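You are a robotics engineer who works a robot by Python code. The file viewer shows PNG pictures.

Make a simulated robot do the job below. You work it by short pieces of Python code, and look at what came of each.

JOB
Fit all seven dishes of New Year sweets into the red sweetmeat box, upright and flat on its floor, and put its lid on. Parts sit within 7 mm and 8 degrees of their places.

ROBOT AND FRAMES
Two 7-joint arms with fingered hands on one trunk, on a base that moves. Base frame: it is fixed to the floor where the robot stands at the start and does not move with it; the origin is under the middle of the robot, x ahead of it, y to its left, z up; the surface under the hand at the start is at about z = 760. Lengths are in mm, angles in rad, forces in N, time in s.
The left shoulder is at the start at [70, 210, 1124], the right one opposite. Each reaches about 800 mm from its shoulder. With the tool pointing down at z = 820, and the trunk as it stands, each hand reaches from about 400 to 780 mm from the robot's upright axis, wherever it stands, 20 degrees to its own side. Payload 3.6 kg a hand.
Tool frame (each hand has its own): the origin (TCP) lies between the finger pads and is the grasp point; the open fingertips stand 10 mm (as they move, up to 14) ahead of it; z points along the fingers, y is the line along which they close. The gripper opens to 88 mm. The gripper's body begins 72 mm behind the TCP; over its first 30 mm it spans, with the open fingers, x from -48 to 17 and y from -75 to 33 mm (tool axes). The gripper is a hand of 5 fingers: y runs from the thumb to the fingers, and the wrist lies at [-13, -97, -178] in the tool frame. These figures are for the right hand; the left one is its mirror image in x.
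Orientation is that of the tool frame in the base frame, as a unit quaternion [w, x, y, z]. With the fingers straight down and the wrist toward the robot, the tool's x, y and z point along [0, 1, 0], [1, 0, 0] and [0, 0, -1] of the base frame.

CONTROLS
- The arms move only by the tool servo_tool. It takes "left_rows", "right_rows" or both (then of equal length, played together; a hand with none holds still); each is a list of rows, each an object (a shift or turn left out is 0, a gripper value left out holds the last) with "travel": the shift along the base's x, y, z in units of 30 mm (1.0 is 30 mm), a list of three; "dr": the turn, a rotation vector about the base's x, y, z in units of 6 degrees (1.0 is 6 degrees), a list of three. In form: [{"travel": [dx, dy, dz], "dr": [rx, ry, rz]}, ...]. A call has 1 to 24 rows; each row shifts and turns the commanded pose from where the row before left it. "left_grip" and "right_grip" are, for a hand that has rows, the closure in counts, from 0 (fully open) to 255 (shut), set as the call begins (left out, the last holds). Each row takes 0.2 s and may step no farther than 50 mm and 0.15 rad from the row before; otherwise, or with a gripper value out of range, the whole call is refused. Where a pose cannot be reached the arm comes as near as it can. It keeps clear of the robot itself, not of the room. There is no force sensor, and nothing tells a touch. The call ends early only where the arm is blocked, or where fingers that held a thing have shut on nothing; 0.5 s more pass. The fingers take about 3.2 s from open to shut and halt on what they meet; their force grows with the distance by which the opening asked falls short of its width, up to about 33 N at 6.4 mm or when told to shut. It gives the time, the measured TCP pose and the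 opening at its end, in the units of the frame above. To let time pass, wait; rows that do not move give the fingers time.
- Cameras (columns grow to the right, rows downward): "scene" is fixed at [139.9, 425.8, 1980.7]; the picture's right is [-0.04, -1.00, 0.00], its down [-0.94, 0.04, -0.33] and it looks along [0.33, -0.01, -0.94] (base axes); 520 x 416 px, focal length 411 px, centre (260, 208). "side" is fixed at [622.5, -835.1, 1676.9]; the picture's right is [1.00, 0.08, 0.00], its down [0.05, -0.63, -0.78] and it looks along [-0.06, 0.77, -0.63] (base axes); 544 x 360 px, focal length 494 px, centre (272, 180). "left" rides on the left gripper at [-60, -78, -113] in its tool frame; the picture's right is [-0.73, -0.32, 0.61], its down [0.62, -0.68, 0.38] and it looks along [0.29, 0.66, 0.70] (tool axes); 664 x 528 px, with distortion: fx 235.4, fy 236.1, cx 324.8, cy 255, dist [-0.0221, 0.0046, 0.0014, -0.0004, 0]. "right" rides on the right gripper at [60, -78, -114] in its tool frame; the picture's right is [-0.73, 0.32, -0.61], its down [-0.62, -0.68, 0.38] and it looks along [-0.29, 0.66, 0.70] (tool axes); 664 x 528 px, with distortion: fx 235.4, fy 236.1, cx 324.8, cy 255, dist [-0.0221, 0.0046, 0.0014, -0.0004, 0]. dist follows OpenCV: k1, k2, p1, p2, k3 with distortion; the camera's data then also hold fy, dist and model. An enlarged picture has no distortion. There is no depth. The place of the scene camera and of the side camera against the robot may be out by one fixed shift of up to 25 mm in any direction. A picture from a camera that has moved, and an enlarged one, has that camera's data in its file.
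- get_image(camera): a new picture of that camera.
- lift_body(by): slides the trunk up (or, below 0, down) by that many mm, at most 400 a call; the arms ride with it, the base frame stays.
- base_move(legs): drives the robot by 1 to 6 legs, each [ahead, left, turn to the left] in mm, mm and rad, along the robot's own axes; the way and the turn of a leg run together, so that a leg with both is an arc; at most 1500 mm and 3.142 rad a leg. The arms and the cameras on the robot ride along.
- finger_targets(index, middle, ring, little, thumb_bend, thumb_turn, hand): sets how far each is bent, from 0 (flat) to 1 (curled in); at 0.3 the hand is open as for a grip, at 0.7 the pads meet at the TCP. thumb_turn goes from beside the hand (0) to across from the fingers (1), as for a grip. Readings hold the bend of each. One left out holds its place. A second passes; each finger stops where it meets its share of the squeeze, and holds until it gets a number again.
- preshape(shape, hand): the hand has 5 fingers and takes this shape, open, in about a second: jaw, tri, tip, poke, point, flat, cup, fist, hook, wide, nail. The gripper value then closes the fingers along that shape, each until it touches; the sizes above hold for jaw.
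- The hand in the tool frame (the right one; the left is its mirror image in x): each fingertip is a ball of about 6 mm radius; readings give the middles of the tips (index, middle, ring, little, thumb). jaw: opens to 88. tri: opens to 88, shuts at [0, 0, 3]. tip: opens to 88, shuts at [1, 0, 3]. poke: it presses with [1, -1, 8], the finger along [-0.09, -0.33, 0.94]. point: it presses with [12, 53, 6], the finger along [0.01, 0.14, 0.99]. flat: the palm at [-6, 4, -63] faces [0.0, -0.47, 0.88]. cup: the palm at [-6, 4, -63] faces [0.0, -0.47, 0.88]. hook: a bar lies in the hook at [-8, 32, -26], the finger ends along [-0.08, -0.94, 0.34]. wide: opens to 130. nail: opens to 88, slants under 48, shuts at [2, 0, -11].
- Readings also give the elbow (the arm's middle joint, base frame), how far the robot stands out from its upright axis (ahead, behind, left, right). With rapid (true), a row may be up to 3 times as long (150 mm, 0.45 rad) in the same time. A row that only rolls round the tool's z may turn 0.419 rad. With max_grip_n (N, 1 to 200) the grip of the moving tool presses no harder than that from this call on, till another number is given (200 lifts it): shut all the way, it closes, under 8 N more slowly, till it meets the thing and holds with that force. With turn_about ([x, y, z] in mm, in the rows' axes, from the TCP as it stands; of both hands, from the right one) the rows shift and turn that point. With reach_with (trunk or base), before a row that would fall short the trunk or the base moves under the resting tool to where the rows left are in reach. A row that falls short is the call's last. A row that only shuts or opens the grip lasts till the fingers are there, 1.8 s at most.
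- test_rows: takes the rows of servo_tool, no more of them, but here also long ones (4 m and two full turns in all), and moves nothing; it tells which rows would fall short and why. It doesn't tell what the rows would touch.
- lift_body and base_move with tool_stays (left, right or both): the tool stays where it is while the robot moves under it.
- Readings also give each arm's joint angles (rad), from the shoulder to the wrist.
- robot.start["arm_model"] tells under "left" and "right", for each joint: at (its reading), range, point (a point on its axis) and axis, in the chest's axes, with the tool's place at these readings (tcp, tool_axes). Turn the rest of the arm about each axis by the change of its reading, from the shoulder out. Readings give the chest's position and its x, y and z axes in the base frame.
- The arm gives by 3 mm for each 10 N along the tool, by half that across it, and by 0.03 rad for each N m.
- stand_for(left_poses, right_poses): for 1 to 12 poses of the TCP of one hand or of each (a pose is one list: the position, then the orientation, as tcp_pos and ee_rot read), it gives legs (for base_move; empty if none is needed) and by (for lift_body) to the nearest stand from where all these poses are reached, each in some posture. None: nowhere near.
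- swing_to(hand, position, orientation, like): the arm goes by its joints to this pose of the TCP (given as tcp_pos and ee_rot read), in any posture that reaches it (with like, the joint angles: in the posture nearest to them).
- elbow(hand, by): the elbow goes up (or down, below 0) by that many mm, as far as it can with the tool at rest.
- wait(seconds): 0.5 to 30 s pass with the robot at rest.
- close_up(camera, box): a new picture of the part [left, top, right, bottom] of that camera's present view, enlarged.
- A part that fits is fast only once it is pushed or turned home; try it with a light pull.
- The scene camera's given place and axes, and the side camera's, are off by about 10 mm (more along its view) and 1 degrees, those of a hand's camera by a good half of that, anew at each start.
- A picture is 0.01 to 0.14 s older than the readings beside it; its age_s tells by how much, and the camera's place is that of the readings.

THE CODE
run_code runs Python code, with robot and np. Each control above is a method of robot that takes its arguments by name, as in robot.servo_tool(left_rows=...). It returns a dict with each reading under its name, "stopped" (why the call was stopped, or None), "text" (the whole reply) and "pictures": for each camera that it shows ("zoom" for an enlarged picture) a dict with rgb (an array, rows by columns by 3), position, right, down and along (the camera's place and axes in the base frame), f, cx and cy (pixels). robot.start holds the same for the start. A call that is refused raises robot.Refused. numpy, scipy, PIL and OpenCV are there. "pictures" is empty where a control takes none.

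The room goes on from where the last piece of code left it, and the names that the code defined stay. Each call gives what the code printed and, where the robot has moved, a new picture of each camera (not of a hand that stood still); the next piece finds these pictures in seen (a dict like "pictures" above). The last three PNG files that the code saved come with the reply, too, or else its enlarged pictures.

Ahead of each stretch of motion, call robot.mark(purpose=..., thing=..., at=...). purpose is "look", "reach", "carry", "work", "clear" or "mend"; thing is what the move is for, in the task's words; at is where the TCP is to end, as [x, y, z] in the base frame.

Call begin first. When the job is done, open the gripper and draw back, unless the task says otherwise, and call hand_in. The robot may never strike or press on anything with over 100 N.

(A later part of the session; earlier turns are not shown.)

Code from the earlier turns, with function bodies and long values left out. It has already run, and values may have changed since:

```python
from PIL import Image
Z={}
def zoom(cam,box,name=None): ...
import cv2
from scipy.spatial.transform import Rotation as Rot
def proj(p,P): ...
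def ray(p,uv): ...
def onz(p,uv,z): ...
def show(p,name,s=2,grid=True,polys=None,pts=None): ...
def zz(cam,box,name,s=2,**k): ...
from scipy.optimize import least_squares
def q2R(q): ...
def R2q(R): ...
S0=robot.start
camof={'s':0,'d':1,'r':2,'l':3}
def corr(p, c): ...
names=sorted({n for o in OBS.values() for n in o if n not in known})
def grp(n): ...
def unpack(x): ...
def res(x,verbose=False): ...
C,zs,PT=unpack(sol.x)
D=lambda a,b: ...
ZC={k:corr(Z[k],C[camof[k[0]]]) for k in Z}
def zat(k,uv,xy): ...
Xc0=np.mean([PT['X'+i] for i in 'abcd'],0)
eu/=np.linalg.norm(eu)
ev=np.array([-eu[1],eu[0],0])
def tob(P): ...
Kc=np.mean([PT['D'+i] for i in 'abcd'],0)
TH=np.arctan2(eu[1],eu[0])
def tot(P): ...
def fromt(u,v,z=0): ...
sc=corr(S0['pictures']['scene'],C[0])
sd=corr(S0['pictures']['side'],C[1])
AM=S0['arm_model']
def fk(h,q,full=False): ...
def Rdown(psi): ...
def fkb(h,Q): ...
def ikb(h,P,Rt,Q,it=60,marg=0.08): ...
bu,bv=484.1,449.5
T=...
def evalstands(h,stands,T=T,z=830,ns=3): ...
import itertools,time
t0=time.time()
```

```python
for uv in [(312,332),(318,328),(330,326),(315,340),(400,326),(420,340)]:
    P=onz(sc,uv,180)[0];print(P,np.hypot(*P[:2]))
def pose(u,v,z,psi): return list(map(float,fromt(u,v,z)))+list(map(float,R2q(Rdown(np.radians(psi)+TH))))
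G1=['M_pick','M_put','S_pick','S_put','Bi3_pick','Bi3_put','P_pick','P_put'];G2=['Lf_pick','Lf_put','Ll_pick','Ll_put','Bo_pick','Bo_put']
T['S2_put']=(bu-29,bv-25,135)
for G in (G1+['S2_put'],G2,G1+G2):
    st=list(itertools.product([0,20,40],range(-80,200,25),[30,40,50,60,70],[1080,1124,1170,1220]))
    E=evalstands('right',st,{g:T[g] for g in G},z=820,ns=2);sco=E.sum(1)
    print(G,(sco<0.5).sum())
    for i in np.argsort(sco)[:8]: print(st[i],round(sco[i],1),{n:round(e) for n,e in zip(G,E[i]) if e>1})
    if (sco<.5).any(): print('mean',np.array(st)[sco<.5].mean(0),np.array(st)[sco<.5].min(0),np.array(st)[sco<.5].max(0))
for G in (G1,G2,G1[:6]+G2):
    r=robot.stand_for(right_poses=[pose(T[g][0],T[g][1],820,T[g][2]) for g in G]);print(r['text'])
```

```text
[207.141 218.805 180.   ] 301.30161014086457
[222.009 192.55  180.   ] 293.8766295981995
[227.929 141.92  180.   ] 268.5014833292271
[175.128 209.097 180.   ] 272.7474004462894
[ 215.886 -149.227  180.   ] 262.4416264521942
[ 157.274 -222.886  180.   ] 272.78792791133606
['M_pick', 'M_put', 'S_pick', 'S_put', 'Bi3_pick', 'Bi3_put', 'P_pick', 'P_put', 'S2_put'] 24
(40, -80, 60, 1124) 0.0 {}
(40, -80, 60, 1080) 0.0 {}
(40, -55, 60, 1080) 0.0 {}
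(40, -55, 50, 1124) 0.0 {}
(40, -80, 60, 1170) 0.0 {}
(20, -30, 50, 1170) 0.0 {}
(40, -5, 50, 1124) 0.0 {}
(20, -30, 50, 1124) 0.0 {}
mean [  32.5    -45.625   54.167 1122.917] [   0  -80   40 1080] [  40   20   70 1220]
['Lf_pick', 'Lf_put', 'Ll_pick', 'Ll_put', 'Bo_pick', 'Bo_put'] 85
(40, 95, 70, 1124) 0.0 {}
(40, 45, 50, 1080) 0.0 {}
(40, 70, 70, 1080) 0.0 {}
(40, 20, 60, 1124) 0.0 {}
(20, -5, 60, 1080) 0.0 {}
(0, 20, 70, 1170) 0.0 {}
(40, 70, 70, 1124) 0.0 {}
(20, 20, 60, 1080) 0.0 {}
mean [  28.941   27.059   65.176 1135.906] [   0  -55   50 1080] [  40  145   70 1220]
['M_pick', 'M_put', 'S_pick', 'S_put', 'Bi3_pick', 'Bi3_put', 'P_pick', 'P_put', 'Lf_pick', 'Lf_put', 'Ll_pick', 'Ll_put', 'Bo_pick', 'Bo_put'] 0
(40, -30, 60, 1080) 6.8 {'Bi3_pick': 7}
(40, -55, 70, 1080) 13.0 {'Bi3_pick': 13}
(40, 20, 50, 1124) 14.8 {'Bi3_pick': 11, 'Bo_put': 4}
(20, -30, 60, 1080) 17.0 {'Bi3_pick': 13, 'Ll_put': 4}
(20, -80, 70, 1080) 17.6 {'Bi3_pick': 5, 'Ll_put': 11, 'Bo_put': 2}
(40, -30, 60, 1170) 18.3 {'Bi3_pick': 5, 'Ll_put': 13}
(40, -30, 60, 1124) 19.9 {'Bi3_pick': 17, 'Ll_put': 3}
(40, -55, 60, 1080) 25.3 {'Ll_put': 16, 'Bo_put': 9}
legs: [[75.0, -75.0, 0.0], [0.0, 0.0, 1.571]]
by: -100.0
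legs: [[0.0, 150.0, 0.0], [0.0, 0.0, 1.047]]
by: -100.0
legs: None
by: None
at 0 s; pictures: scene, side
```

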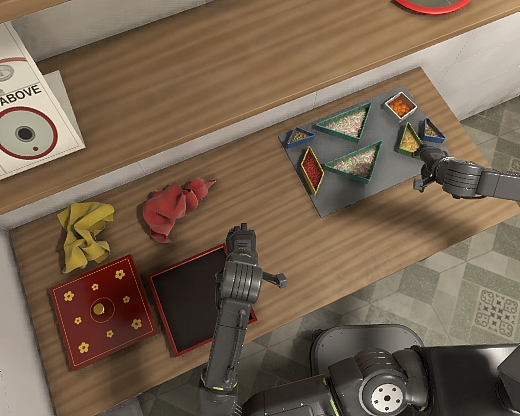

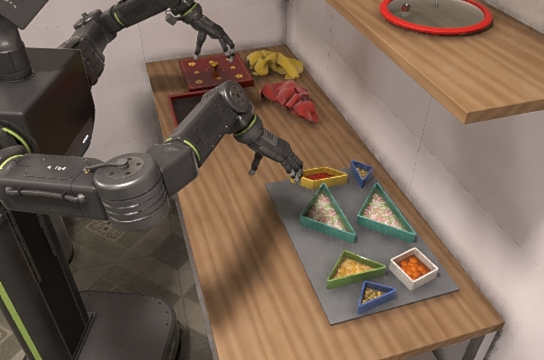

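```python
LAY={'Lf':[(2,-2),(2,2),(0,0)],'Ll':[(2,2),(-2,2),(0,0)],'Bo':[(-2,2),(-2,0),(-1,1)],'S':[(0,0),(-1,1),(-2,0),(-1,-1)],
     'Bi':[(0,0),(-1,-1),(1,-1)],'P':[(0,-2),(2,-2),(1,-1),(-1,-1)],'M':[(-2,-2),(0,-2),(-2,0)]}
LAY={k:np.array(v,float) for k,v in LAY.items()}
SH=dict(A=219.3,g=1.25,w=3.0,H=30.,r=0.7,Xo=120.,Xc=112.,Do=120.)
def inset(V,d):
    E=np.roll(V,-1,0)-V;E/=np.linalg.norm(E,axis=1,keepdims=True);N=np.c_[-E[:,1],E[:,0]];Np=np.roll(N,1,0)
    return V+d*(N+Np)/(1+(N*Np).sum(1,keepdims=True))
SQ=np.array([(1,1),(-1,1),(-1,-1),(1,-1)],float)
def poly(n,d=0,sh=None):
    sh=sh or SH
    if n=='X': return SQ*(sh['Xo']-d)
    if n=='D': return SQ*(sh['Do']-d)
    return inset((LAY[n]-LAY[n].mean(0))*sh['A']/4,sh['g']+d)
def ring(n,kind,sh=None):
    # local lines (origin: centroid at rim height), radius
    sh=sh or SH;r=sh['r']
    if n in 'XD':
        d,z,r={'o':(0,0,0),'c':(sh['Xo']-sh['Xc'],0,0)}[kind]
    else: d,z={'o':(r,-r),'i':(sh['w']-r,-r),'b':(r,-sh['H']+r)}[kind]
    V=poly(n,d,sh);return np.c_[V,np.full(len(V),z)],r
def PR(p6): return Rot.from_rotvec([p6[4],p6[5],0]).as_matrix()@Rot.from_rotvec([0,0,p6[3]]).as_matrix()
def W(p6,L): return np.array(L)@PR(p6).T+p6[:3]
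def fit2d(L,P):
    a=L-L.mean(0);b=P-P.mean(0);y=np.arctan2((a[:,0]*b[:,1]-a[:,1]*b[:,0]).sum(),(a*b).sum())
    R=np.array([[np.cos(y),-np.sin(y)],[np.sin(y),np.cos(y)]]);return P.mean(0)-R@L.mean(0),y,np.abs(a@R.T-b).max()
POSE={}
for n,pp in dict(Lf=['L2b','L2a','L2r'],Ll=['L1b','L1a','L1r'],Bo=['B1a','B1b','B1r'],S=['Sb','Sc','Sd','Sa'],Bi=['B2r','B2b','B2a'],P=['Pd','Pa','Pb','Pc'],M=['Mr','Mb','Ma'],X=['Xa','Xd','Xc','Xb'],D=['Da','Dd','Dc','Db']).items():
    P=np.array([PT[a] for a in pp]);c,y,e=fit2d(poly(n,0 if n in 'XD' else 2.2),P[:,:2]);POSE[n]=np.r_[c,P[0,2],y,0,0];print(n,POSE[n],round(e,2))
def hue_ok(n,rgb):
    hsv=cv2.cvtColor(np.clip(rgb,0,255).astype(np.float32).reshape(-1,1,3)/255,cv2.COLOR_RGB2HSV).reshape(rgb.shape);h,s,v=hsv[...,0],hsv[...,1],hsv[...,2]
    if n[0]=='L': return (h>135)&(h<190)&(s>.2)&(v>.12)
    if n[0]=='B': return (h>205)&(h<245)&(s>.2)&(v>.12)
    if n=='M': return (h>68)&(h<115)&(s>.28)&(v>.12)
    if n=='P': return (h>35)&(h<58)&(s>.45)&(v>.2)
    if n=='S': return (s<.3)&(v>.42)
    return ((h<14)|(h>345))&(s>.35)&(v>.2)
def occluded(o,pts,poses,skip):
    occ=np.zeros(len(pts),bool)
    for m,p6 in poses.items():
        if m==skip: continue
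        R=PR(p6);ol=R.T@(o-p6[:3]);pl=(pts-p6[:3])@R
        V=poly(m,-1.0);E=np.roll(V,-1,0)-V;N=np.c_[-E[:,1],E[:,0]]
        for z in ([0] if m=='X' else [0,-8,-16,-23,-29.5]):
            t=(z-ol[2])/(pl[:,2]-ol[2]);q=ol+(pl-ol)*t[:,None]
            ins=(np.einsum('nkj,kj->nk',q[:,None,:2]-V,N)>0).all(1)&(t>0)&(pl[:,2]<z-2.5)
            if m=='X': ins&=np.abs(q[:,:2]).max(1)>109
            occ|=ins
    return occ
def detect(p,pc,n,poses,win=2.0,step=4.):
    # p raw picture, pc corrected camera; returns list of (kind,edge,side,uv)
    if 'sm' not in p: p['sm']=cv2.GaussianBlur(p['rgb'].astype(np.float32),(0,0),0.7)
    im=p['sm'];Hh,Ww=im.shape[:2];o=pc['position'];out=[];p6=poses[n];up=PR(p6)[:,2]
    for kind in (['o'] if n in 'XD' else ['o','i','b']):
        L,r=ring(n,kind);V=W(p6,L)
        for i in range(len(V)):
            a,b=V[i],V[(i+1)%len(V)];ln=np.linalg.norm(b-a);e=(b-a)/ln;no=np.cross(e,up)
            dv=o-a;ang=np.degrees(np.arctan2(dv@no,dv@up))
            if kind=='o' and ang>-1 and n not in 'XD': continue
            if kind=='o' and n in 'XD' and -0.5<ang<4: continue
            if kind in 'ib' and ang<2: continue
            m=np.cross(e,dv);m/=np.linalg.norm(m)   # outward across the view
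            sg=-1 if kind=='i' else 1
            ts=np.arange(9,ln-9,step);pts=a+ts[:,None]*e+sg*r*m
            ok=((pts-o)@pc['along']>20)&~occluded(o,pts,poses,n);pts=pts[ok]
            if not len(pts): continue
            uv=proj(pc,pts);tn=proj(pc,pts+e)-uv;lt=np.linalg.norm(tn,axis=1);tn/=lt[:,None]
            nn=proj(pc,pts+sg*m)-uv;nn-=tn*(nn*tn).sum(1,keepdims=True);sc_=np.linalg.norm(nn,axis=1);nn/=sc_[:,None]
            got=[]
            for c,t_,n_,s_,l_ in zip(uv,tn,nn,sc_,lt):
                w=int(max(3,win*s_))+1;k=max(2,int(round(.8*s_)));ww=w+k+1
                if not(ww+3<c[0]<Ww-ww-3 and ww+3<c[1]<Hh-ww-3): continue
                ss=np.arange(-ww,ww+1);tt=np.linspace(-1.5,1.5,7)*l_
                G=(c-.5+ss[:,None,None]*n_+tt[None,:,None]*t_).astype(np.float32)
                pr=cv2.remap(im,G[...,0],G[...,1],cv2.INTER_LINEAR,borderMode=cv2.BORDER_REPLICATE).mean(1)
                gv=np.gradient(pr,axis=0);gl=gv.mean(1);gr=np.sqrt(gl**2+4*((gv-gl[:,None])**2).sum(1))
                hk=hue_ok(n,pr);best=None
                for j in range(k+1,len(ss)-k-1):
                    if gr[j]>=gr[j-1] and gr[j]>gr[j+1] and gr[j]>2.5 and hk[j-k]:
                        if hk[j+k] and (gl[j]>0 or kind=='b'): continue
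                        s=gr[j]**.7*np.exp(-.5*(ss[j]/w)**2)*(0.4 if hk[j+k] else 1)
                        if best is None or s>best[0]: best=(s,j)
                if best:
                    j=best[1];d=.5*(gr[j-1]-gr[j+1])/(gr[j-1]-2*gr[j]+gr[j+1]);got.append(c+(ss[j]+d)*n_)
            if len(got)>=3: out.append((kind,i,sg,np.array(got)))
    return out
def eres(pc,n,p6,dets,sh=None):
    o=pc['position'];rs=[];cache={}
    for kind,i,sg,uv in dets:
        if kind not in cache: L,r=ring(n,kind,sh);cache[kind]=(W(p6,L),r)
        V,r=cache[kind];a,b=V[i],V[(i+1)%len(V)];d=ray(pc,uv);m=np.cross(d,b-a);m/=np.linalg.norm(m,axis=1,keepdims=True)
        rs.append(sg*(m@(o-a))-r)
    return rs
def outl(n,p6):
    if n=='X': return [W(p6,np.c_[poly(n,d),[z]*4]) for d,z in((0,0),(10,-2))]
    if n=='D': return [W(p6,np.c_[poly(n,0),[0]*4])]
    return [W(p6,np.c_[poly(n,d),[z]*len(LAY[n])]) for d,z in((0,0),(SH['w'],0),(0,-SH['H']))]
CI={'scene':0,'side':1,'right':2,'left':3}
def boxfor(full,pc,pts,pad=6):
    uv=proj(pc,pts);Hh,Ww=full['rgb'].shape[:2]
    l,t=uv.min(0)-pad;r,b=uv.max(0)+pad
    l,t,r,b=max(0,l),max(0,t),min(Ww,r),min(Hh,b)
    if r-l<20 or b-t<20: return None
    cx,cy=(l+r)/2,(t+b)/2;w=max(r-l,Ww/6)/2;h=max(b-t,Hh/6)/2
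    cx=np.clip(cx,w,Ww-w);cy=np.clip(cy,h,Hh-h)
    return [int(cx-w),int(cy-h),int(cx+w),int(cy+h)]
VIEWS=[]   # dict(cam,p,obj,shot)
for cam in CI:
    full=S0['pictures'][cam];pc=corr(full,C[CI[cam]])
    for n in POSE:
        if cam=='right' and n in 'XD': continue
        bx=boxfor(full,pc,np.vstack(outl(n,POSE[n])))
        if bx: VIEWS.append(dict(cam=cam,p=robot.close_up(camera=cam,box=bx)['pictures']['zoom'],obj=n,shot=0))
for v in VIEWS:
    pc=corr(v['p'],C[CI[v['cam']]]);v['det']=detect(v['p'],pc,v['obj'],POSE)
    print(v['cam'],v['obj'],[(d[0]+str(d[1]),len(r),round(float(np.median(r)),1),round(float(np.median(np.abs(r-np.median(r)))),2)) for d,r in zip(v['det'],eres(pc,v['obj'],POSE[v['obj']],v['det']))])
def showv(v,name,poses=None,c=None,s=2):
    poses=poses or POSE;pc=corr(v['p'],C[CI[v['cam']]] if c is None else c)
    show(pc,name,s,polys=outl(v['obj'],poses[v['obj']]))
    im=np.array(Image.open(name+'.png'))
    for d in v['det']:
        for uv in d[3]: cv2.circle(im,tuple(np.round((uv*s-.5)*16).astype(int).tolist()),24,(255,0,255),-1,cv2.LINE_AA,4)
    Image.fromarray(im).save(name+'.png')
showv(VIEWS[5],'a')
```

```text
Lf [826.018 118.968 798.339   0.386   0.      0.   ] 0.8
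Ll [682.562 105.814 798.339  -1.189   0.      0.   ] 0.68
Bo [782.958 283.721 798.339   0.299   0.      0.   ] 0.83
S [880.189 -57.95  798.339   1.398   0.      0.   ] 0.93
Bi [ 782.703 -143.571  798.339    0.542    0.       0.   ] 0.58
P [663.405 251.802 798.339   0.359   0.      0.   ] 1.44
M [742.075 -73.79  798.339  -1.982   0.      0.   ] 0.36
X [286.529 595.286 786.467   0.374   0.      0.   ] 0.26
D [263.69  869.015 786.244   0.381   0.      0.   ] 0.56
scene Lf [('o0', 48, 1.7, 0.05), ('o2', 33, -0.1, 0.05), ('i1', 32, 0.2, 0.07), ('b1', 33, 0.1, 0.05)]
scene Ll [('o0', 48, 1.4, 0.05), ('o2', 33, -0.1, 0.03), ('i1', 32, 0.0, 0.06), ('b1', 29, 0.2, 0.09)]
scene Bo [('o1', 14, 0.5, 0.02), ('o2', 14, 0.3, 0.06), ('i0', 19, -0.7, 0.04), ('b0', 21, 0.8, 0.04)]
scene S [('o2', 14, 0.6, 0.02), ('o3', 14, 1.1, 0.03), ('i0', 14, -0.2, 0.02), ('i1', 14, 0.0, 0.02), ('b1', 14, 0.2, 0.02)]
scene Bi [('o1', 21, 1.3, 0.05), ('i0', 12, 0.6, 0.06), ('i2', 12, -0.2, 0.08), ('b0', 14, -0.4, 0.06), ('b2', 3, 0.6, 0.04)]
scene P [('o0', 22, 0.7, 0.03), ('o1', 14, 0.9, 0.07), ('i2', 21, -0.4, 0.06), ('b2', 22, 0.6, 0.02)]
scene M [('o1', 20, 1.0, 0.04), ('i0', 7, 0.2, 0.03), ('i2', 20, -0.4, 0.09), ('b0', 18, 0.1, 0.03)]
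scene X [('o0', 56, 0.7, 0.03), ('o1', 30, 0.1, 0.03), ('o2', 12, 0.0, 0.04), ('o3', 56, 0.8, 0.04)]
scene D [('o0', 56, 0.8, 0.07), ('o1', 56, -0.1, 0.07), ('o2', 56, -0.5, 0.11), ('o3', 56, 0.6, 0.04)]
side Lf [('o0', 48, 1.1, 0.03), ('o1', 33, 0.7, 0.05), ('i2', 32, 0.6, 0.04), ('b2', 33, -0.3, 0.05)]
side Ll [('o0', 48, 1.0, 0.02), ('o1', 33, 0.8, 0.07), ('i2', 32, 0.5, 0.04), ('b2', 33, -0.2, 0.02)]
side Bo [('o2', 14, 0.6, 0.03), ('i0', 19, -0.9, 0.04), ('i1', 12, 0.5, 0.15), ('b0', 21, 1.2, 0.04), ('b1', 10, -0.3, 0.01)]
side S [('o0', 14, 1.1, 0.03), ('o3', 14, 0.7, 0.01), ('i1', 14, -0.0, 0.0), ('i2', 14, 0.2, 0.03), ('b1', 14, 0.5, 0.02), ('b2', 11, 0.1, 0.01)]
side Bi [('o0', 14, 0.2, 0.05), ('o2', 14, 0.6, 0.03), ('i1', 19, -0.6, 0.07), ('b1', 21, 0.8, 0.07)]
side P [('o1', 14, 1.1, 0.01), ('o2', 14, 1.2, 0.03), ('i0', 21, 0.6, 0.05), ('i3', 7, 0.7, 0.02), ('b0', 15, -0.1, 0.02), ('b3', 12, -0.1, 0.03)]
side M [('o0', 22, 0.6, 0.03), ('o2', 22, 0.6, 0.04), ('i1', 30, -0.3, 0.03), ('b1', 30, 0.6, 0.03)]
side X [('o0', 37, 0.3, 0.07), ('o1', 52, 0.7, 0.03)]
side D [('o0', 41, 0.4, 0.03), ('o1', 56, 0.5, 0.11), ('o2', 42, 0.0, 0.08), ('o3', 56, 0.3, 0.13)]
right Lf [('o0', 48, 1.5, 0.01), ('i1', 32, -0.1, 0.06), ('i2', 31, 0.9, 0.04), ('b1', 29, 0.3, 0.03), ('b2', 19, -0.6, 0.02)]
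right Ll [('o0', 48, 1.3, 0.05), ('i1', 32, -0.0, 0.12), ('i2', 32, 0.5, 0.07), ('b1', 18, 0.4, 0.01)]
right Bo [('o1', 14, 0.0, 0.04), ('o2', 14, 0.7, 0.02), ('i0', 19, -0.2, 0.02), ('b0', 20, 0.7, 0.04)]
right S [('o2', 14, 0.4, 0.01), ('o3', 14, 1.3, 0.01), ('i0', 14, -0.3, 0.02), ('i1', 14, 0.5, 0.0), ('b1', 11, -0.1, 0.01)]
right Bi [('o1', 11, 0.8, 0.02), ('i0', 12, 0.7, 0.1), ('b0', 14, -0.3, 0.03)]
right P [('o1', 14, 1.0, 0.01), ('o2', 22, 1.0, 0.01), ('i0', 21, 0.2, 0.02), ('i3', 13, 0.1, 0.02), ('b3', 14, 0.3, 0.01)]
right M [('o1', 24, 0.8, 0.06), ('i0', 20, 0.3, 0.04), ('b0', 22, 0.9, 0.03)]
left Lf [('o0', 48, 2.1, 0.03), ('o2', 33, 0.0, 0.04), ('i1', 32, 1.2, 0.05), ('b1', 33, -0.8, 0.03)]
left Ll [('o0', 48, 1.6, 0.02), ('o2', 33, 0.2, 0.01), ('i1', 32, 0.6, 0.07), ('b1', 32, -0.2, 0.04)]
left Bo [('o1', 14, 1.4, 0.02), ('o2', 14, 0.9, 0.02), ('i0', 19, 0.7, 0.01), ('b0', 18, -0.3, 0.02)]
left S [('o3', 14, 1.4, 0.03), ('i0', 14, 1.0, 0.03), ('i1', 6, 0.3, 0.0), ('b1', 14, -0.1, 0.01)]
left P [('o0', 22, 0.9, 0.05), ('o1', 14, 0.8, 0.07), ('i2', 21, -0.1, 0.07), ('b2', 22, 0.4, 0.06)]
left M [('i0', 9, 1.0, 0.01), ('i2', 20, 0.1, 0.06), ('b0', 20, -0.7, 0.03), ('b2', 12, 0.3, 0.03)]
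left X [('o0', 35, 0.5, 0.08), ('o1', 21, -0.2, 0.01), ('o2', 56, 0.0, 0.02), ('o3', 38, 0.6, 0.02)]
left D [('o0', 13, 0.3, 0.03), ('o2', 51, -0.1, 0.07), ('o3', 56, 0.5, 0.06)]
at 0 s; pictures: a.png
```

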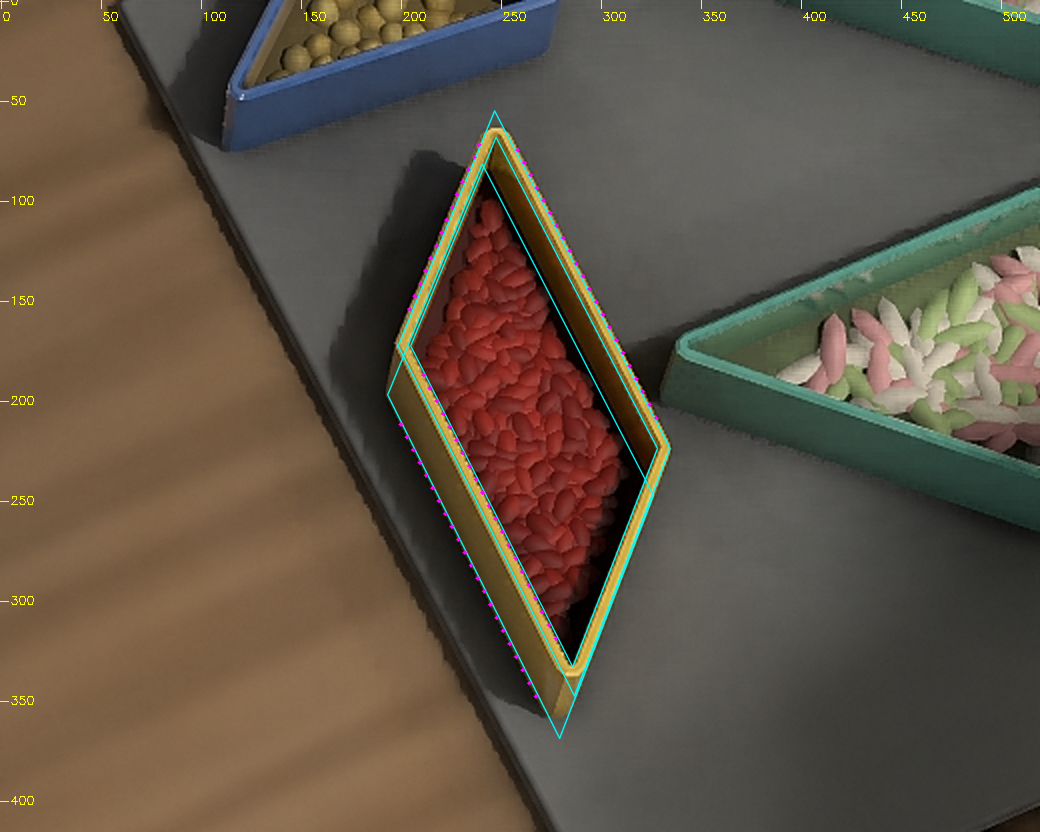

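```python
def linefit(dets):
    out=[]
    for kind,i,sg,uv in dets:
        n=len(uv)
        if n<4: continue
        best=None
        for a in range(0,n-2,max(1,n//12)):
            for b in range(n-1,a+1,-max(1,n//12)):
                t=uv[b]-uv[a];t/=np.linalg.norm(t);d=np.abs((uv-uv[a])@[-t[1],t[0]]);s=np.maximum(0,1-(d/.8)**2).sum()
                if best is None or s>best[0]: best=(s,d<.8)
        u=uv[best[1]]
        if len(u)<4 or len(u)<.45*n: continue
        c=u.mean(0);t=np.linalg.svd(u-c)[2][0];s=((u-c)@t).std()
        out.append((kind,i,sg,np.array([c-s*t,c+s*t])))
    return out
SK=['A','g','w','H','r','Xo','Do'];ON=list(POSE)
def un(x):
    C_=x[:24].reshape(4,6);sh=dict(SH);sh.update(zip(SK,x[24:31]));z=x[31:34];P={}
    for i,n in enumerate(ON):
        a=x[34+3*i:37+3*i];P[n]=np.array([a[0],a[1],z[{'X':1,'D':2}.get(n,0)],a[2],0,0])
    return C_,sh,P
def rs(x,vb=False):
    C_,sh,P=un(x);r=[]
    for v in VIEWS:
        e=eres(corr(v['p'],C_[CI[v['cam']]]),v['obj'],P[v['obj']],v['ln'],sh)
        if vb: print(v['cam'],v['obj'],[(d[0]+str(d[1]),np.round(a,1).tolist()) for d,a in zip(v['ln'],e) if np.abs(a).max()>.25])
        if e: e=np.concatenate(e)/.15;r.append(e/(1+(e/2)**2)**.35)
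    for i,(a,b) in enumerate([(18,.017),(18,.017),(4,.007),(4,.007)]):
        r.append(C_[i,:3]/a);r.append(C_[i,3:]/b)
    return np.concatenate(r)
for it in range(2):
    for v in VIEWS:
        v['det']=detect(v['p'],corr(v['p'],C[CI[v['cam']]]),v['obj'],POSE,win=2 if it==0 else 1.2);v['ln']=linefit(v['det'])
    x=np.r_[C.ravel(),[SH[k] for k in SK],POSE['S'][2],POSE['X'][2],POSE['D'][2],np.ravel([POSE[n][[0,1,3]] for n in ON])]
    sol=least_squares(rs,x,x_scale='jac',max_nfev=25);C,SH,POSE=un(sol.x)
rs(sol.x,True);print(C,{k:round(float(v),2) for k,v in SH.items()})
for n in POSE: print(n,POSE[n])
```

```text
scene Lf []
scene Ll []
scene Bo []
scene S []
scene Bi []
scene P []
scene M []
scene X []
scene D []
side Lf []
side Ll []
side Bo []
side S []
side Bi []
side P []
side M []
side X []
side D []
right Lf []
right Ll []
right Bo []
right S []
right Bi []
right P []
right M []
left Lf []
left Ll []
left Bo []
left S []
left P [('o1', [-0.3, -0.1])]
left M [('b0', [-0.2, -0.3])]
left X []
left D []
[[-10.755  15.333   8.002   0.001   0.002   0.007]
 [ -1.673  21.592   4.863  -0.005  -0.003  -0.002]
 [ -2.461  -5.368   1.819   0.003  -0.003   0.011]
 [  3.079  -1.483  -5.218  -0.008   0.01    0.002]] {'A': 223.1, 'g': 0.63, 'w': 3.43, 'H': 31.55, 'r': 1.48, 'Xo': 122.59, 'Xc': 112.0, 'Do': 122.42}
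Lf [833.013 113.144 790.506   0.381   0.      0.   ]
Ll [687.038 100.245 790.506  -1.193   0.      0.   ]
Bo [788.71  279.91  790.506   0.296   0.      0.   ]
S [886.838 -67.236 790.506   1.395   0.      0.   ]
Bi [ 788.135 -154.434  790.506    0.542    0.       0.   ]
P [667.779 248.358 790.506   0.352   0.      0.   ]
M [746.855 -83.264 790.506  -1.987   0.      0.   ]
X [286.088 599.342 776.218   0.371   0.      0.   ]
D [263.702 878.601 775.662   0.378   0.      0.   ]
at 0 s; pictures: none, as the robot has not moved
```

```python
from scipy.spatial.transform import Slerp
CMD={'p':np.array(S0['right_tcp_pos'],float),'R':Rdown(0)}
LOG=[]
def mkrows(wps,vmax=45,wmax=0.14,acc=14,blend=30,start=None,nmin=1):
    # wps: list of (pos,R or None)
    p0,R0=start or (CMD['p'],CMD['R'])
    X=[np.r_[p0,0,0,0]];Rl=R0
    for p,R in wps:
        if R is not None: Rl=R
        X.append(np.r_[p,Rot.from_matrix(Rl@R0.T).as_rotvec()])
    X=np.array(X);k=vmax/wmax
    ln=lambda d:np.maximum(np.linalg.norm(d[...,:3],axis=-1),k*np.linalg.norm(d[...,3:],axis=-1))
    pts=[X[0]]
    for i in range(1,len(X)-1):
        a=X[i]+(X[i-1]-X[i])*min(.4,blend/ln(X[i-1]-X[i]));b=X[i]+(X[i+1]-X[i])*min(.4,blend/ln(X[i+1]-X[i]))
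        for t in np.linspace(0,1,12): pts.append((1-t)**2*a+2*t*(1-t)*X[i]+t*t*b)
    pts.append(X[-1]);pts=np.array(pts);s=np.r_[0,np.cumsum(ln(np.diff(pts,axis=0)))]
    n=nmin
    while True:
        i=np.arange(n);v=np.minimum(vmax,np.minimum(acc*(i+.7),acc*(n-i-.3)))
        if v.sum()>=s[-1]: break
        n+=1
    ss=np.r_[0,np.cumsum(v)]*s[-1]/v.sum();Y=np.array([np.interp(ss,s,pts[:,j]) for j in range(6)]).T
    rows=[]
    for a,b in zip(Y[:-1],Y[1:]):
        dr=(Rot.from_rotvec(b[3:])*Rot.from_rotvec(a[3:]).inv()).as_rotvec()
        rows.append({'travel':((b[:3]-a[:3])/30).tolist(),'dr':(np.degrees(dr)/6).tolist()})
    return rows,X[-1,:3].copy(),Rl
def rep(r):
    global LAST;LAST=r
    p=np.array(r['right_tcp_pos']);R=q2R(r['right_ee_rot'])
    LOG.append((r,CMD['p'].copy(),CMD['R'].copy()))
    print('t',r['time'],'stopped',r['stopped'],'tcp',p,'err',p-CMD['p'],'rot err deg',np.degrees(Rot.from_matrix(R@CMD['R'].T).as_rotvec()))
    print(' gap',r['right_finger_gap'],r['right_bend'],r['right_fingertips']);print(' q',r['right_joint angles'],'elbow',r['right_elbow'],'base',r['robot x, y, heading'],'chest',r['chest position'])
    return r
def go(wps,grip=None,fmax=None,**k):
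    rows,p,R=mkrows(wps,**k);assert len(rows)<=24,len(rows)
    a={}
    if grip is not None: a['right_grip']=int(grip)
    if fmax is not None: a['max_grip_n']=fmax
    r=robot.servo_tool(right_rows=rows,**a);CMD['p']=p;CMD['R']=R;return rep(r)
def test(wps,**k):
    rows,p,R=mkrows(wps,**k);print(len(rows),'rows:',robot.test_rows(right_rows=rows[:24])['text'])
def wallpt(n,p6,i,s):
    # point on the middle of wall i, s mm from the foot of the centroid; outward normal heading
    V=poly(n,1.6);a,b=V[i],V[(i+1)%len(V)];e=(b-a)/np.linalg.norm(b-a);f=a-(a@e)*e+s*e
    no=PR(p6)@[e[1],-e[0],0];return W(p6,[np.r_[f,0]])[0],np.arctan2(no[1],no[0])
up=lambda h:np.array([0,0,float(h)])
g,a=wallpt('M',POSE['M'],0,0);print(g,tot(g),np.degrees(a-TH))
Rg=Rdown(a-np.pi)
tgt=np.r_[g[:2],865]
st=[(35*f,-40*f,-21.4+75.4*f,1124) for f in np.linspace(0,1,8)]
print(evalstands('right',st,{'a':(*tot(g)[:2],np.degrees(a-np.pi-TH))},z=865).ravel())
test([(tgt,Rg)])
```

```text
[714.879 -69.141 790.506] [ 640.249 -325.445  790.506] 134.75074621496248
[0. 0. 0. 0. 0. 0. 0. 0.]
8 rows: every row is in reach
right fingertips at the last pose, as now bent (base frame): [[760.0, -86.0, 863.0], [755.0, -99.0, 862.0], [750.0, -112.0, 865.0], [742.0, -123.0, 881.0], [667.0, -50.0, 864.0]]
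at 0 s; pictures: scene, side
```

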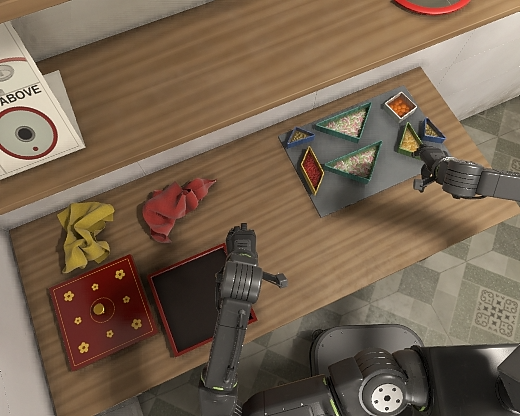

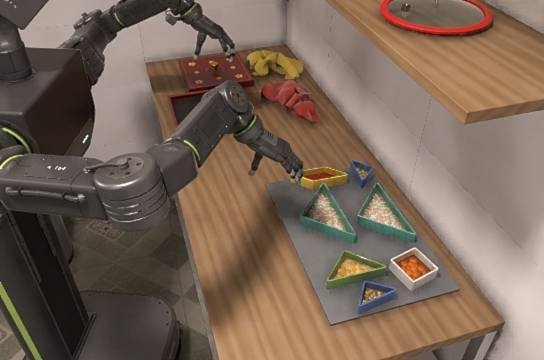

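```python
robot.mark(purpose='reach',thing='green medium triangular dish',at=[float(v) for v in tgt])
r=robot.preshape(shape='tri',hand='right');rep(r)
r=go([(tgt,Rg)],grip=190)
print({a:b for a,b in r['pictures'].get('right',{}).items() if a!='rgb'})
```

```text
t 0.9 stopped None tcp [559.4   6.4 987.4] err [0.  0.1 0.3] rot err deg [-0.162  0.     0.   ]
 gap 86.5 [0.31, 0.3, 0.92, 0.93, 0.3, 0.97] [[7.1, 49.1, 2.0], [-7.1, 50.2, 2.6], [-21.1, -6.1, -42.0], [-30.8, -7.4, -46.8], [0.7, -49.5, 0.9]]
 q [1.728, 0.339, -1.634, 1.688, -2.061, 1.412, -1.738] elbow [366.8, -283.3, 1168.6] base [-3.0, -1.2, -0.001] chest [2.1, 1.9, 1124.8]
t 3.2 stopped None tcp [712.9 -70.4 864.5] err [-1.979 -1.259 -0.5  ] rot err deg [-0.159  0.033  0.16 ]
 gap 21.2 [0.6, 0.6, 0.95, 0.96, 0.6, 1.0] [[7.1, 16.6, 3.7], [-7.3, 16.8, 3.2], [-21.4, -6.4, -46.1], [-29.4, -7.2, -51.9], [0.0, -17.6, 2.8]]
 q [1.546, 0.049, -1.906, 0.744, -1.983, 1.086, -1.82] elbow [375.9, -197.7, 1103.5] base [-3.0, -1.2, -0.001] chest [2.4, 2.0, 1125.0]
{}
at 3 s; pictures: scene, right, side
```

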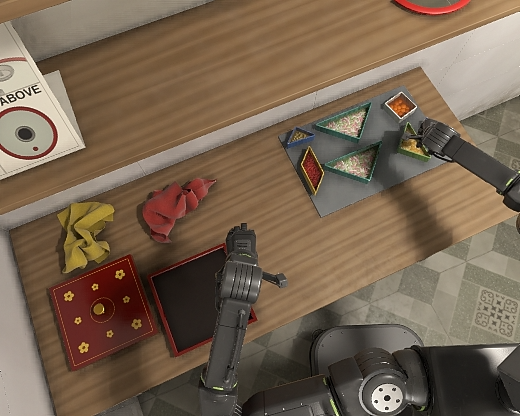

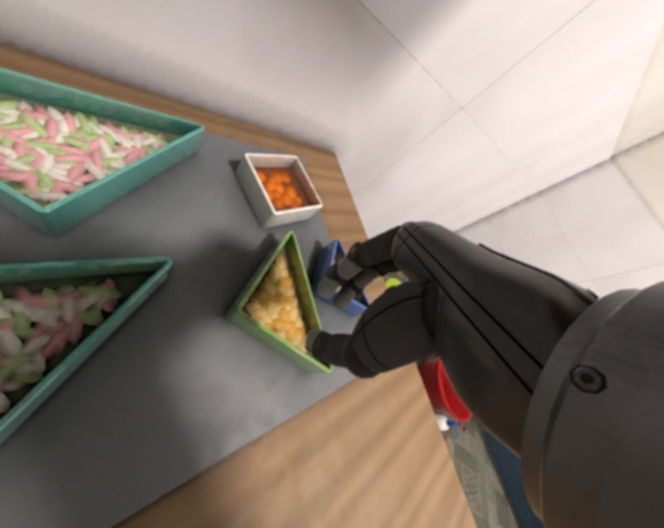

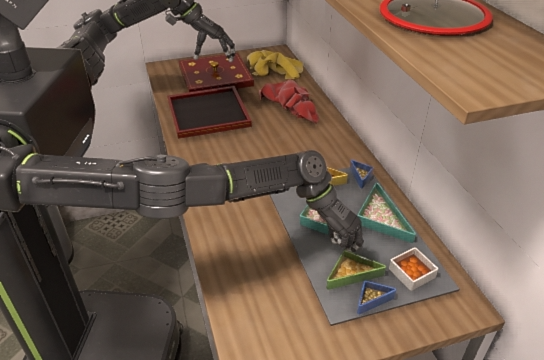

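```python
SHOTS={0:dict(r=S0,cmd=(np.array(S0['right_tcp_pos']),Rdown(0)),full=S0['pictures']['right'])}
def grab(cam,objs,poses,c=None,shot=None,pad=6):
    full=robot.get_image(camera=cam)['pictures'][cam];pc=corr(full,C[CI[cam]] if c is None else c);out=[]
    for n in objs:
        O=np.vstack([np.linspace(a,b,12) for V in outl(n,poses[n]) for a,b in zip(V,np.roll(V,-1,0))])
        d=O-pc['position'];O=O[d@pc['along']>.45*np.linalg.norm(d,axis=1)]
        if len(O)<5: continue
        bx=boxfor(full,pc,O,pad)
        if bx: out.append(dict(cam=cam,p=robot.close_up(camera=cam,box=bx)['pictures']['zoom'],obj=n,shot=shot))
    return out,full
def newshot(objs):
    k=len(SHOTS);vs,full=grab('right',objs,POSE,shot=k,pad=12);SHOTS[k]=dict(r=LAST,cmd=(CMD['p'].copy(),CMD['R'].copy()),full=full)
    R=q2R(LAST['right_ee_rot']);print('cam in tool',R.T@(full['position']-LAST['right_tcp_pos']),R.T@full['along'],R.T@full['right'])
    return vs
V1=newshot(['Lf','Ll','S','M'])
VX=grab('side',['X','D'],POSE,shot=0)[0]
d=fromt(35,-40)[:2]-np.array([-3,-1.2]);turn=np.radians(54)+TH
print(d,turn)
robot.mark(purpose='reach',thing='green medium triangular dish',at=[float(v) for v in tgt])
r=robot.base_move(legs=[[float(d[0]),float(d[1]),0.0],[0.0,0.0,float(turn)]],tool_stays='right');rep(r);print(r['text'])
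```

```text
cam in tool [  60.477  -77.46  -113.613] [-0.291  0.656  0.696] [-0.725  0.324 -0.608]
[ 50.191 -23.255] 1.3163338446024593
t 10.8 stopped None tcp [712.4 -69.3 864.4] err [-2.479 -0.159 -0.6  ] rot err deg [ 0.063 -0.096 -0.095]
 gap 21.2 [0.6, 0.6, 0.95, 0.96, 0.6, 1.0] [[7.1, 16.6, 3.7], [-7.3, 16.8, 3.2], [-21.4, -6.4, -46.1], [-29.4, -7.2, -51.9], [0.0, -17.6, 2.8]]
 q [1.773, 1.356, -2.063, 1.894, -2.278, 1.395, -1.316] elbow [503.0, -301.5, 1126.7] base [46.4, -22.7, 0.718] chest [51.0, -21.9, 1122.1]
time: 10.8
left_tcp_pos: [20.5, 543.8, 1036.8]
left_ee_rot: [0.001, 0.415, 0.91, -0.002]
left_finger_gap: 87.7
left_shape: jaw
left_bend: [0.3, 0.3, 0.3, 0.3, 0.3, 0.97]
left_fingertips: [[-5.3, 48.8, 1.8], [8.7, 49.6, 2.3], [22.9, 50.1, 0.5], [36.1, 48.9, -16.4], [0.2, -49.5, 2.2]]
left_joint angles: [-1.066, 1.192, 1.545, 2.204, 1.522, -1.414, 0.258]
left_elbow: [-286.9, 355.2, 1083.2]
right_tcp_pos: [712.4, -69.3, 864.4]
right_ee_rot: [0.0, 0.838, 0.545, 0.001]
right_finger_gap: 21.2
right_shape: tri
right_bend: [0.6, 0.6, 0.95, 0.96, 0.6, 1.0]
right_fingertips: [[7.1, 16.6, 3.7], [-7.3, 16.8, 3.2], [-21.4, -6.4, -46.1], [-29.4, -7.2, -51.9], [0.0, -17.6, 2.8]]
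right_joint angles: [1.773, 1.356, -2.063, 1.894, -2.278, 1.395, -1.316]
right_elbow: [503.0, -301.5, 1126.7]
trunk travel left (down, up): [-659.0, 281.0]
robot x, y, heading: [46.4, -22.7, 0.718]
stands out: [502.0, 267.0, 563.0, 572.0]
chest position: [51.0, -21.9, 1122.1]
chest axes: [[0.7551, 0.6556, -0.0013], [-0.6556, 0.7551, -0.0001], [0.0009, 0.001, 1.0]]
cut short: leg 2
at 11 s; pictures: scene, left, side, 069_zoom.png, 071_zoom.png, 072_zoom.png
```

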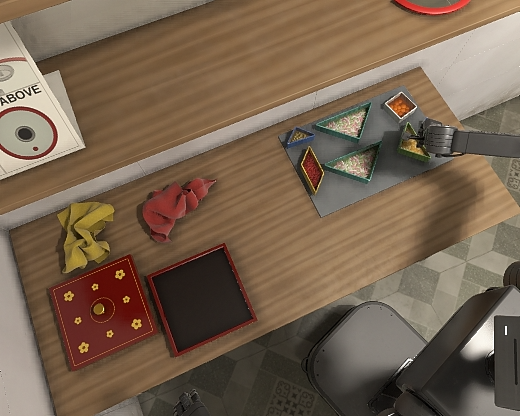

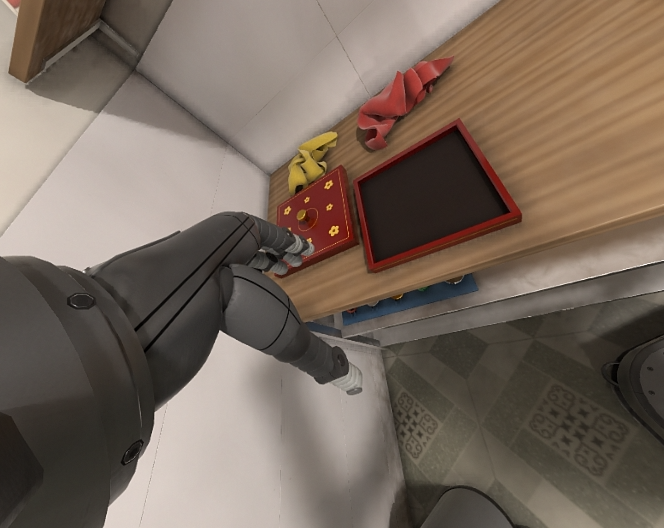

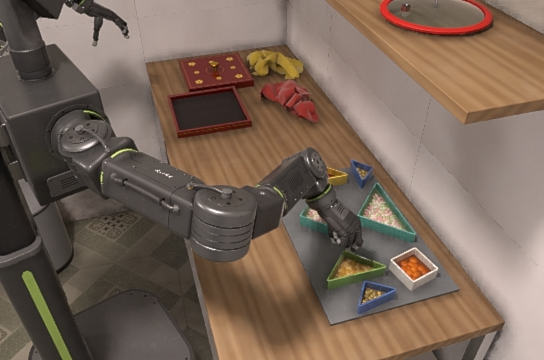

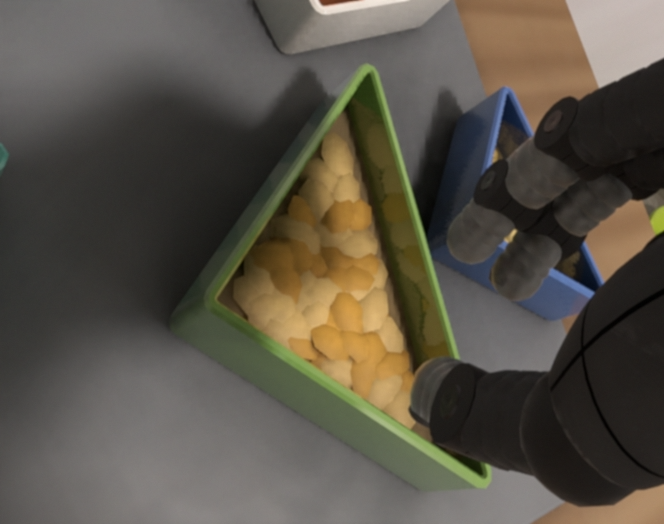

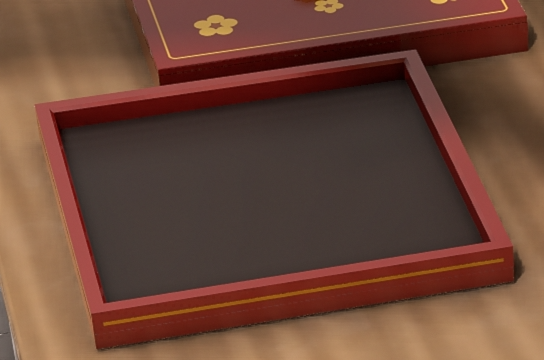

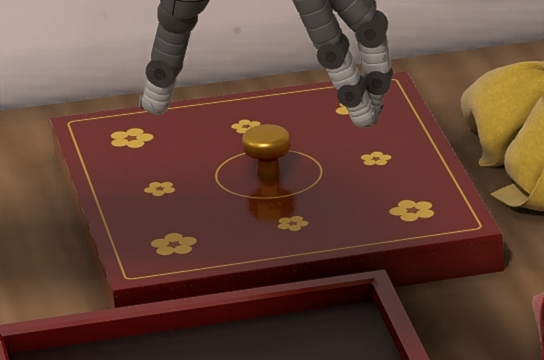

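```python
V2=newshot(['Lf','Ll','S','M'])
VL,fullL=grab('left',['X','D'],POSE,shot=2,pad=12)
VS,fullS=grab('scene',['X'],POSE,shot=0)
pl=corr(fullL,C[3]);ps=corr(fullS,C[0])
for z in (0,100,150,200,250): print(z,[tot(onz(pl,uv,z)[0]) for uv in [(385,345),(660,293),(378,334),(660,264),(381,349)]])
for uv in [(368,301),(380,303),(308,360)]: print('base',tot(onz(ps,uv,180)[0]))
R=q2R(LAST['left_ee_rot']);print('left cam in tool',R.T@(fullL['position']-LAST['left_tcp_pos']))
R=q2R(S0['left_ee_rot']);print('left cam in tool',R.T@(S0['pictures']['left']['position']-S0['left_tcp_pos']))
R=q2R(S0['right_ee_rot']);print('r cam in tool',R.T@(S0['pictures']['right']['position']-S0['right_tcp_pos']))
zz('left',[320,230,664,500],'a')
zz('side',[130,250,290,360],'b')
zz('scene',[320,260,440,356],'c')
```

```text
cam in tool [  58.576  -76.646 -114.486] [-0.29   0.657  0.696] [-0.725  0.324 -0.607]
0 [array([355.53, 892.08,   0.  ]), array([353.604, -25.371,   0.   ]), array([412.98 , 918.347,   0.   ]), array([437.163, -70.973,   0.   ]), array([340.851, 916.576,   0.   ])]
100 [array([338.847, 850.502, 100.   ]), array([337.088,  12.556, 100.   ]), array([391.319, 874.492, 100.   ]), array([413.407, -29.095, 100.   ]), array([325.44 , 872.875, 100.   ])]
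150 [array([330.506, 829.712, 150.   ]), array([328.83 ,  31.519, 150.   ]), array([380.488, 852.565, 150.   ]), array([401.528,  -8.156, 150.   ]), array([317.735, 851.024, 150.   ])]
200 [array([322.165, 808.923, 200.   ]), array([320.572,  50.482, 200.   ]), array([369.658, 830.637, 200.   ]), array([389.65 ,  12.784, 200.   ]), array([310.03 , 829.174, 200.   ])]
250 [array([313.823, 788.134, 250.   ]), array([312.315,  69.446, 250.   ]), array([358.827, 808.71 , 250.   ]), array([377.771,  33.723, 250.   ]), array([302.324, 807.323, 250.   ])]
base [ 284.537 -145.604  180.   ]
base [ 256.363 -188.284  180.   ]
base [176.476 193.187 180.   ]
left cam in tool [ -58.92   -77.363 -114.379]
left cam in tool [ -58.577  -79.092 -115.177]
r cam in tool [  60.179  -77.2   -113.471]
at 11 s; pictures: a.png, b.png, c.png
```

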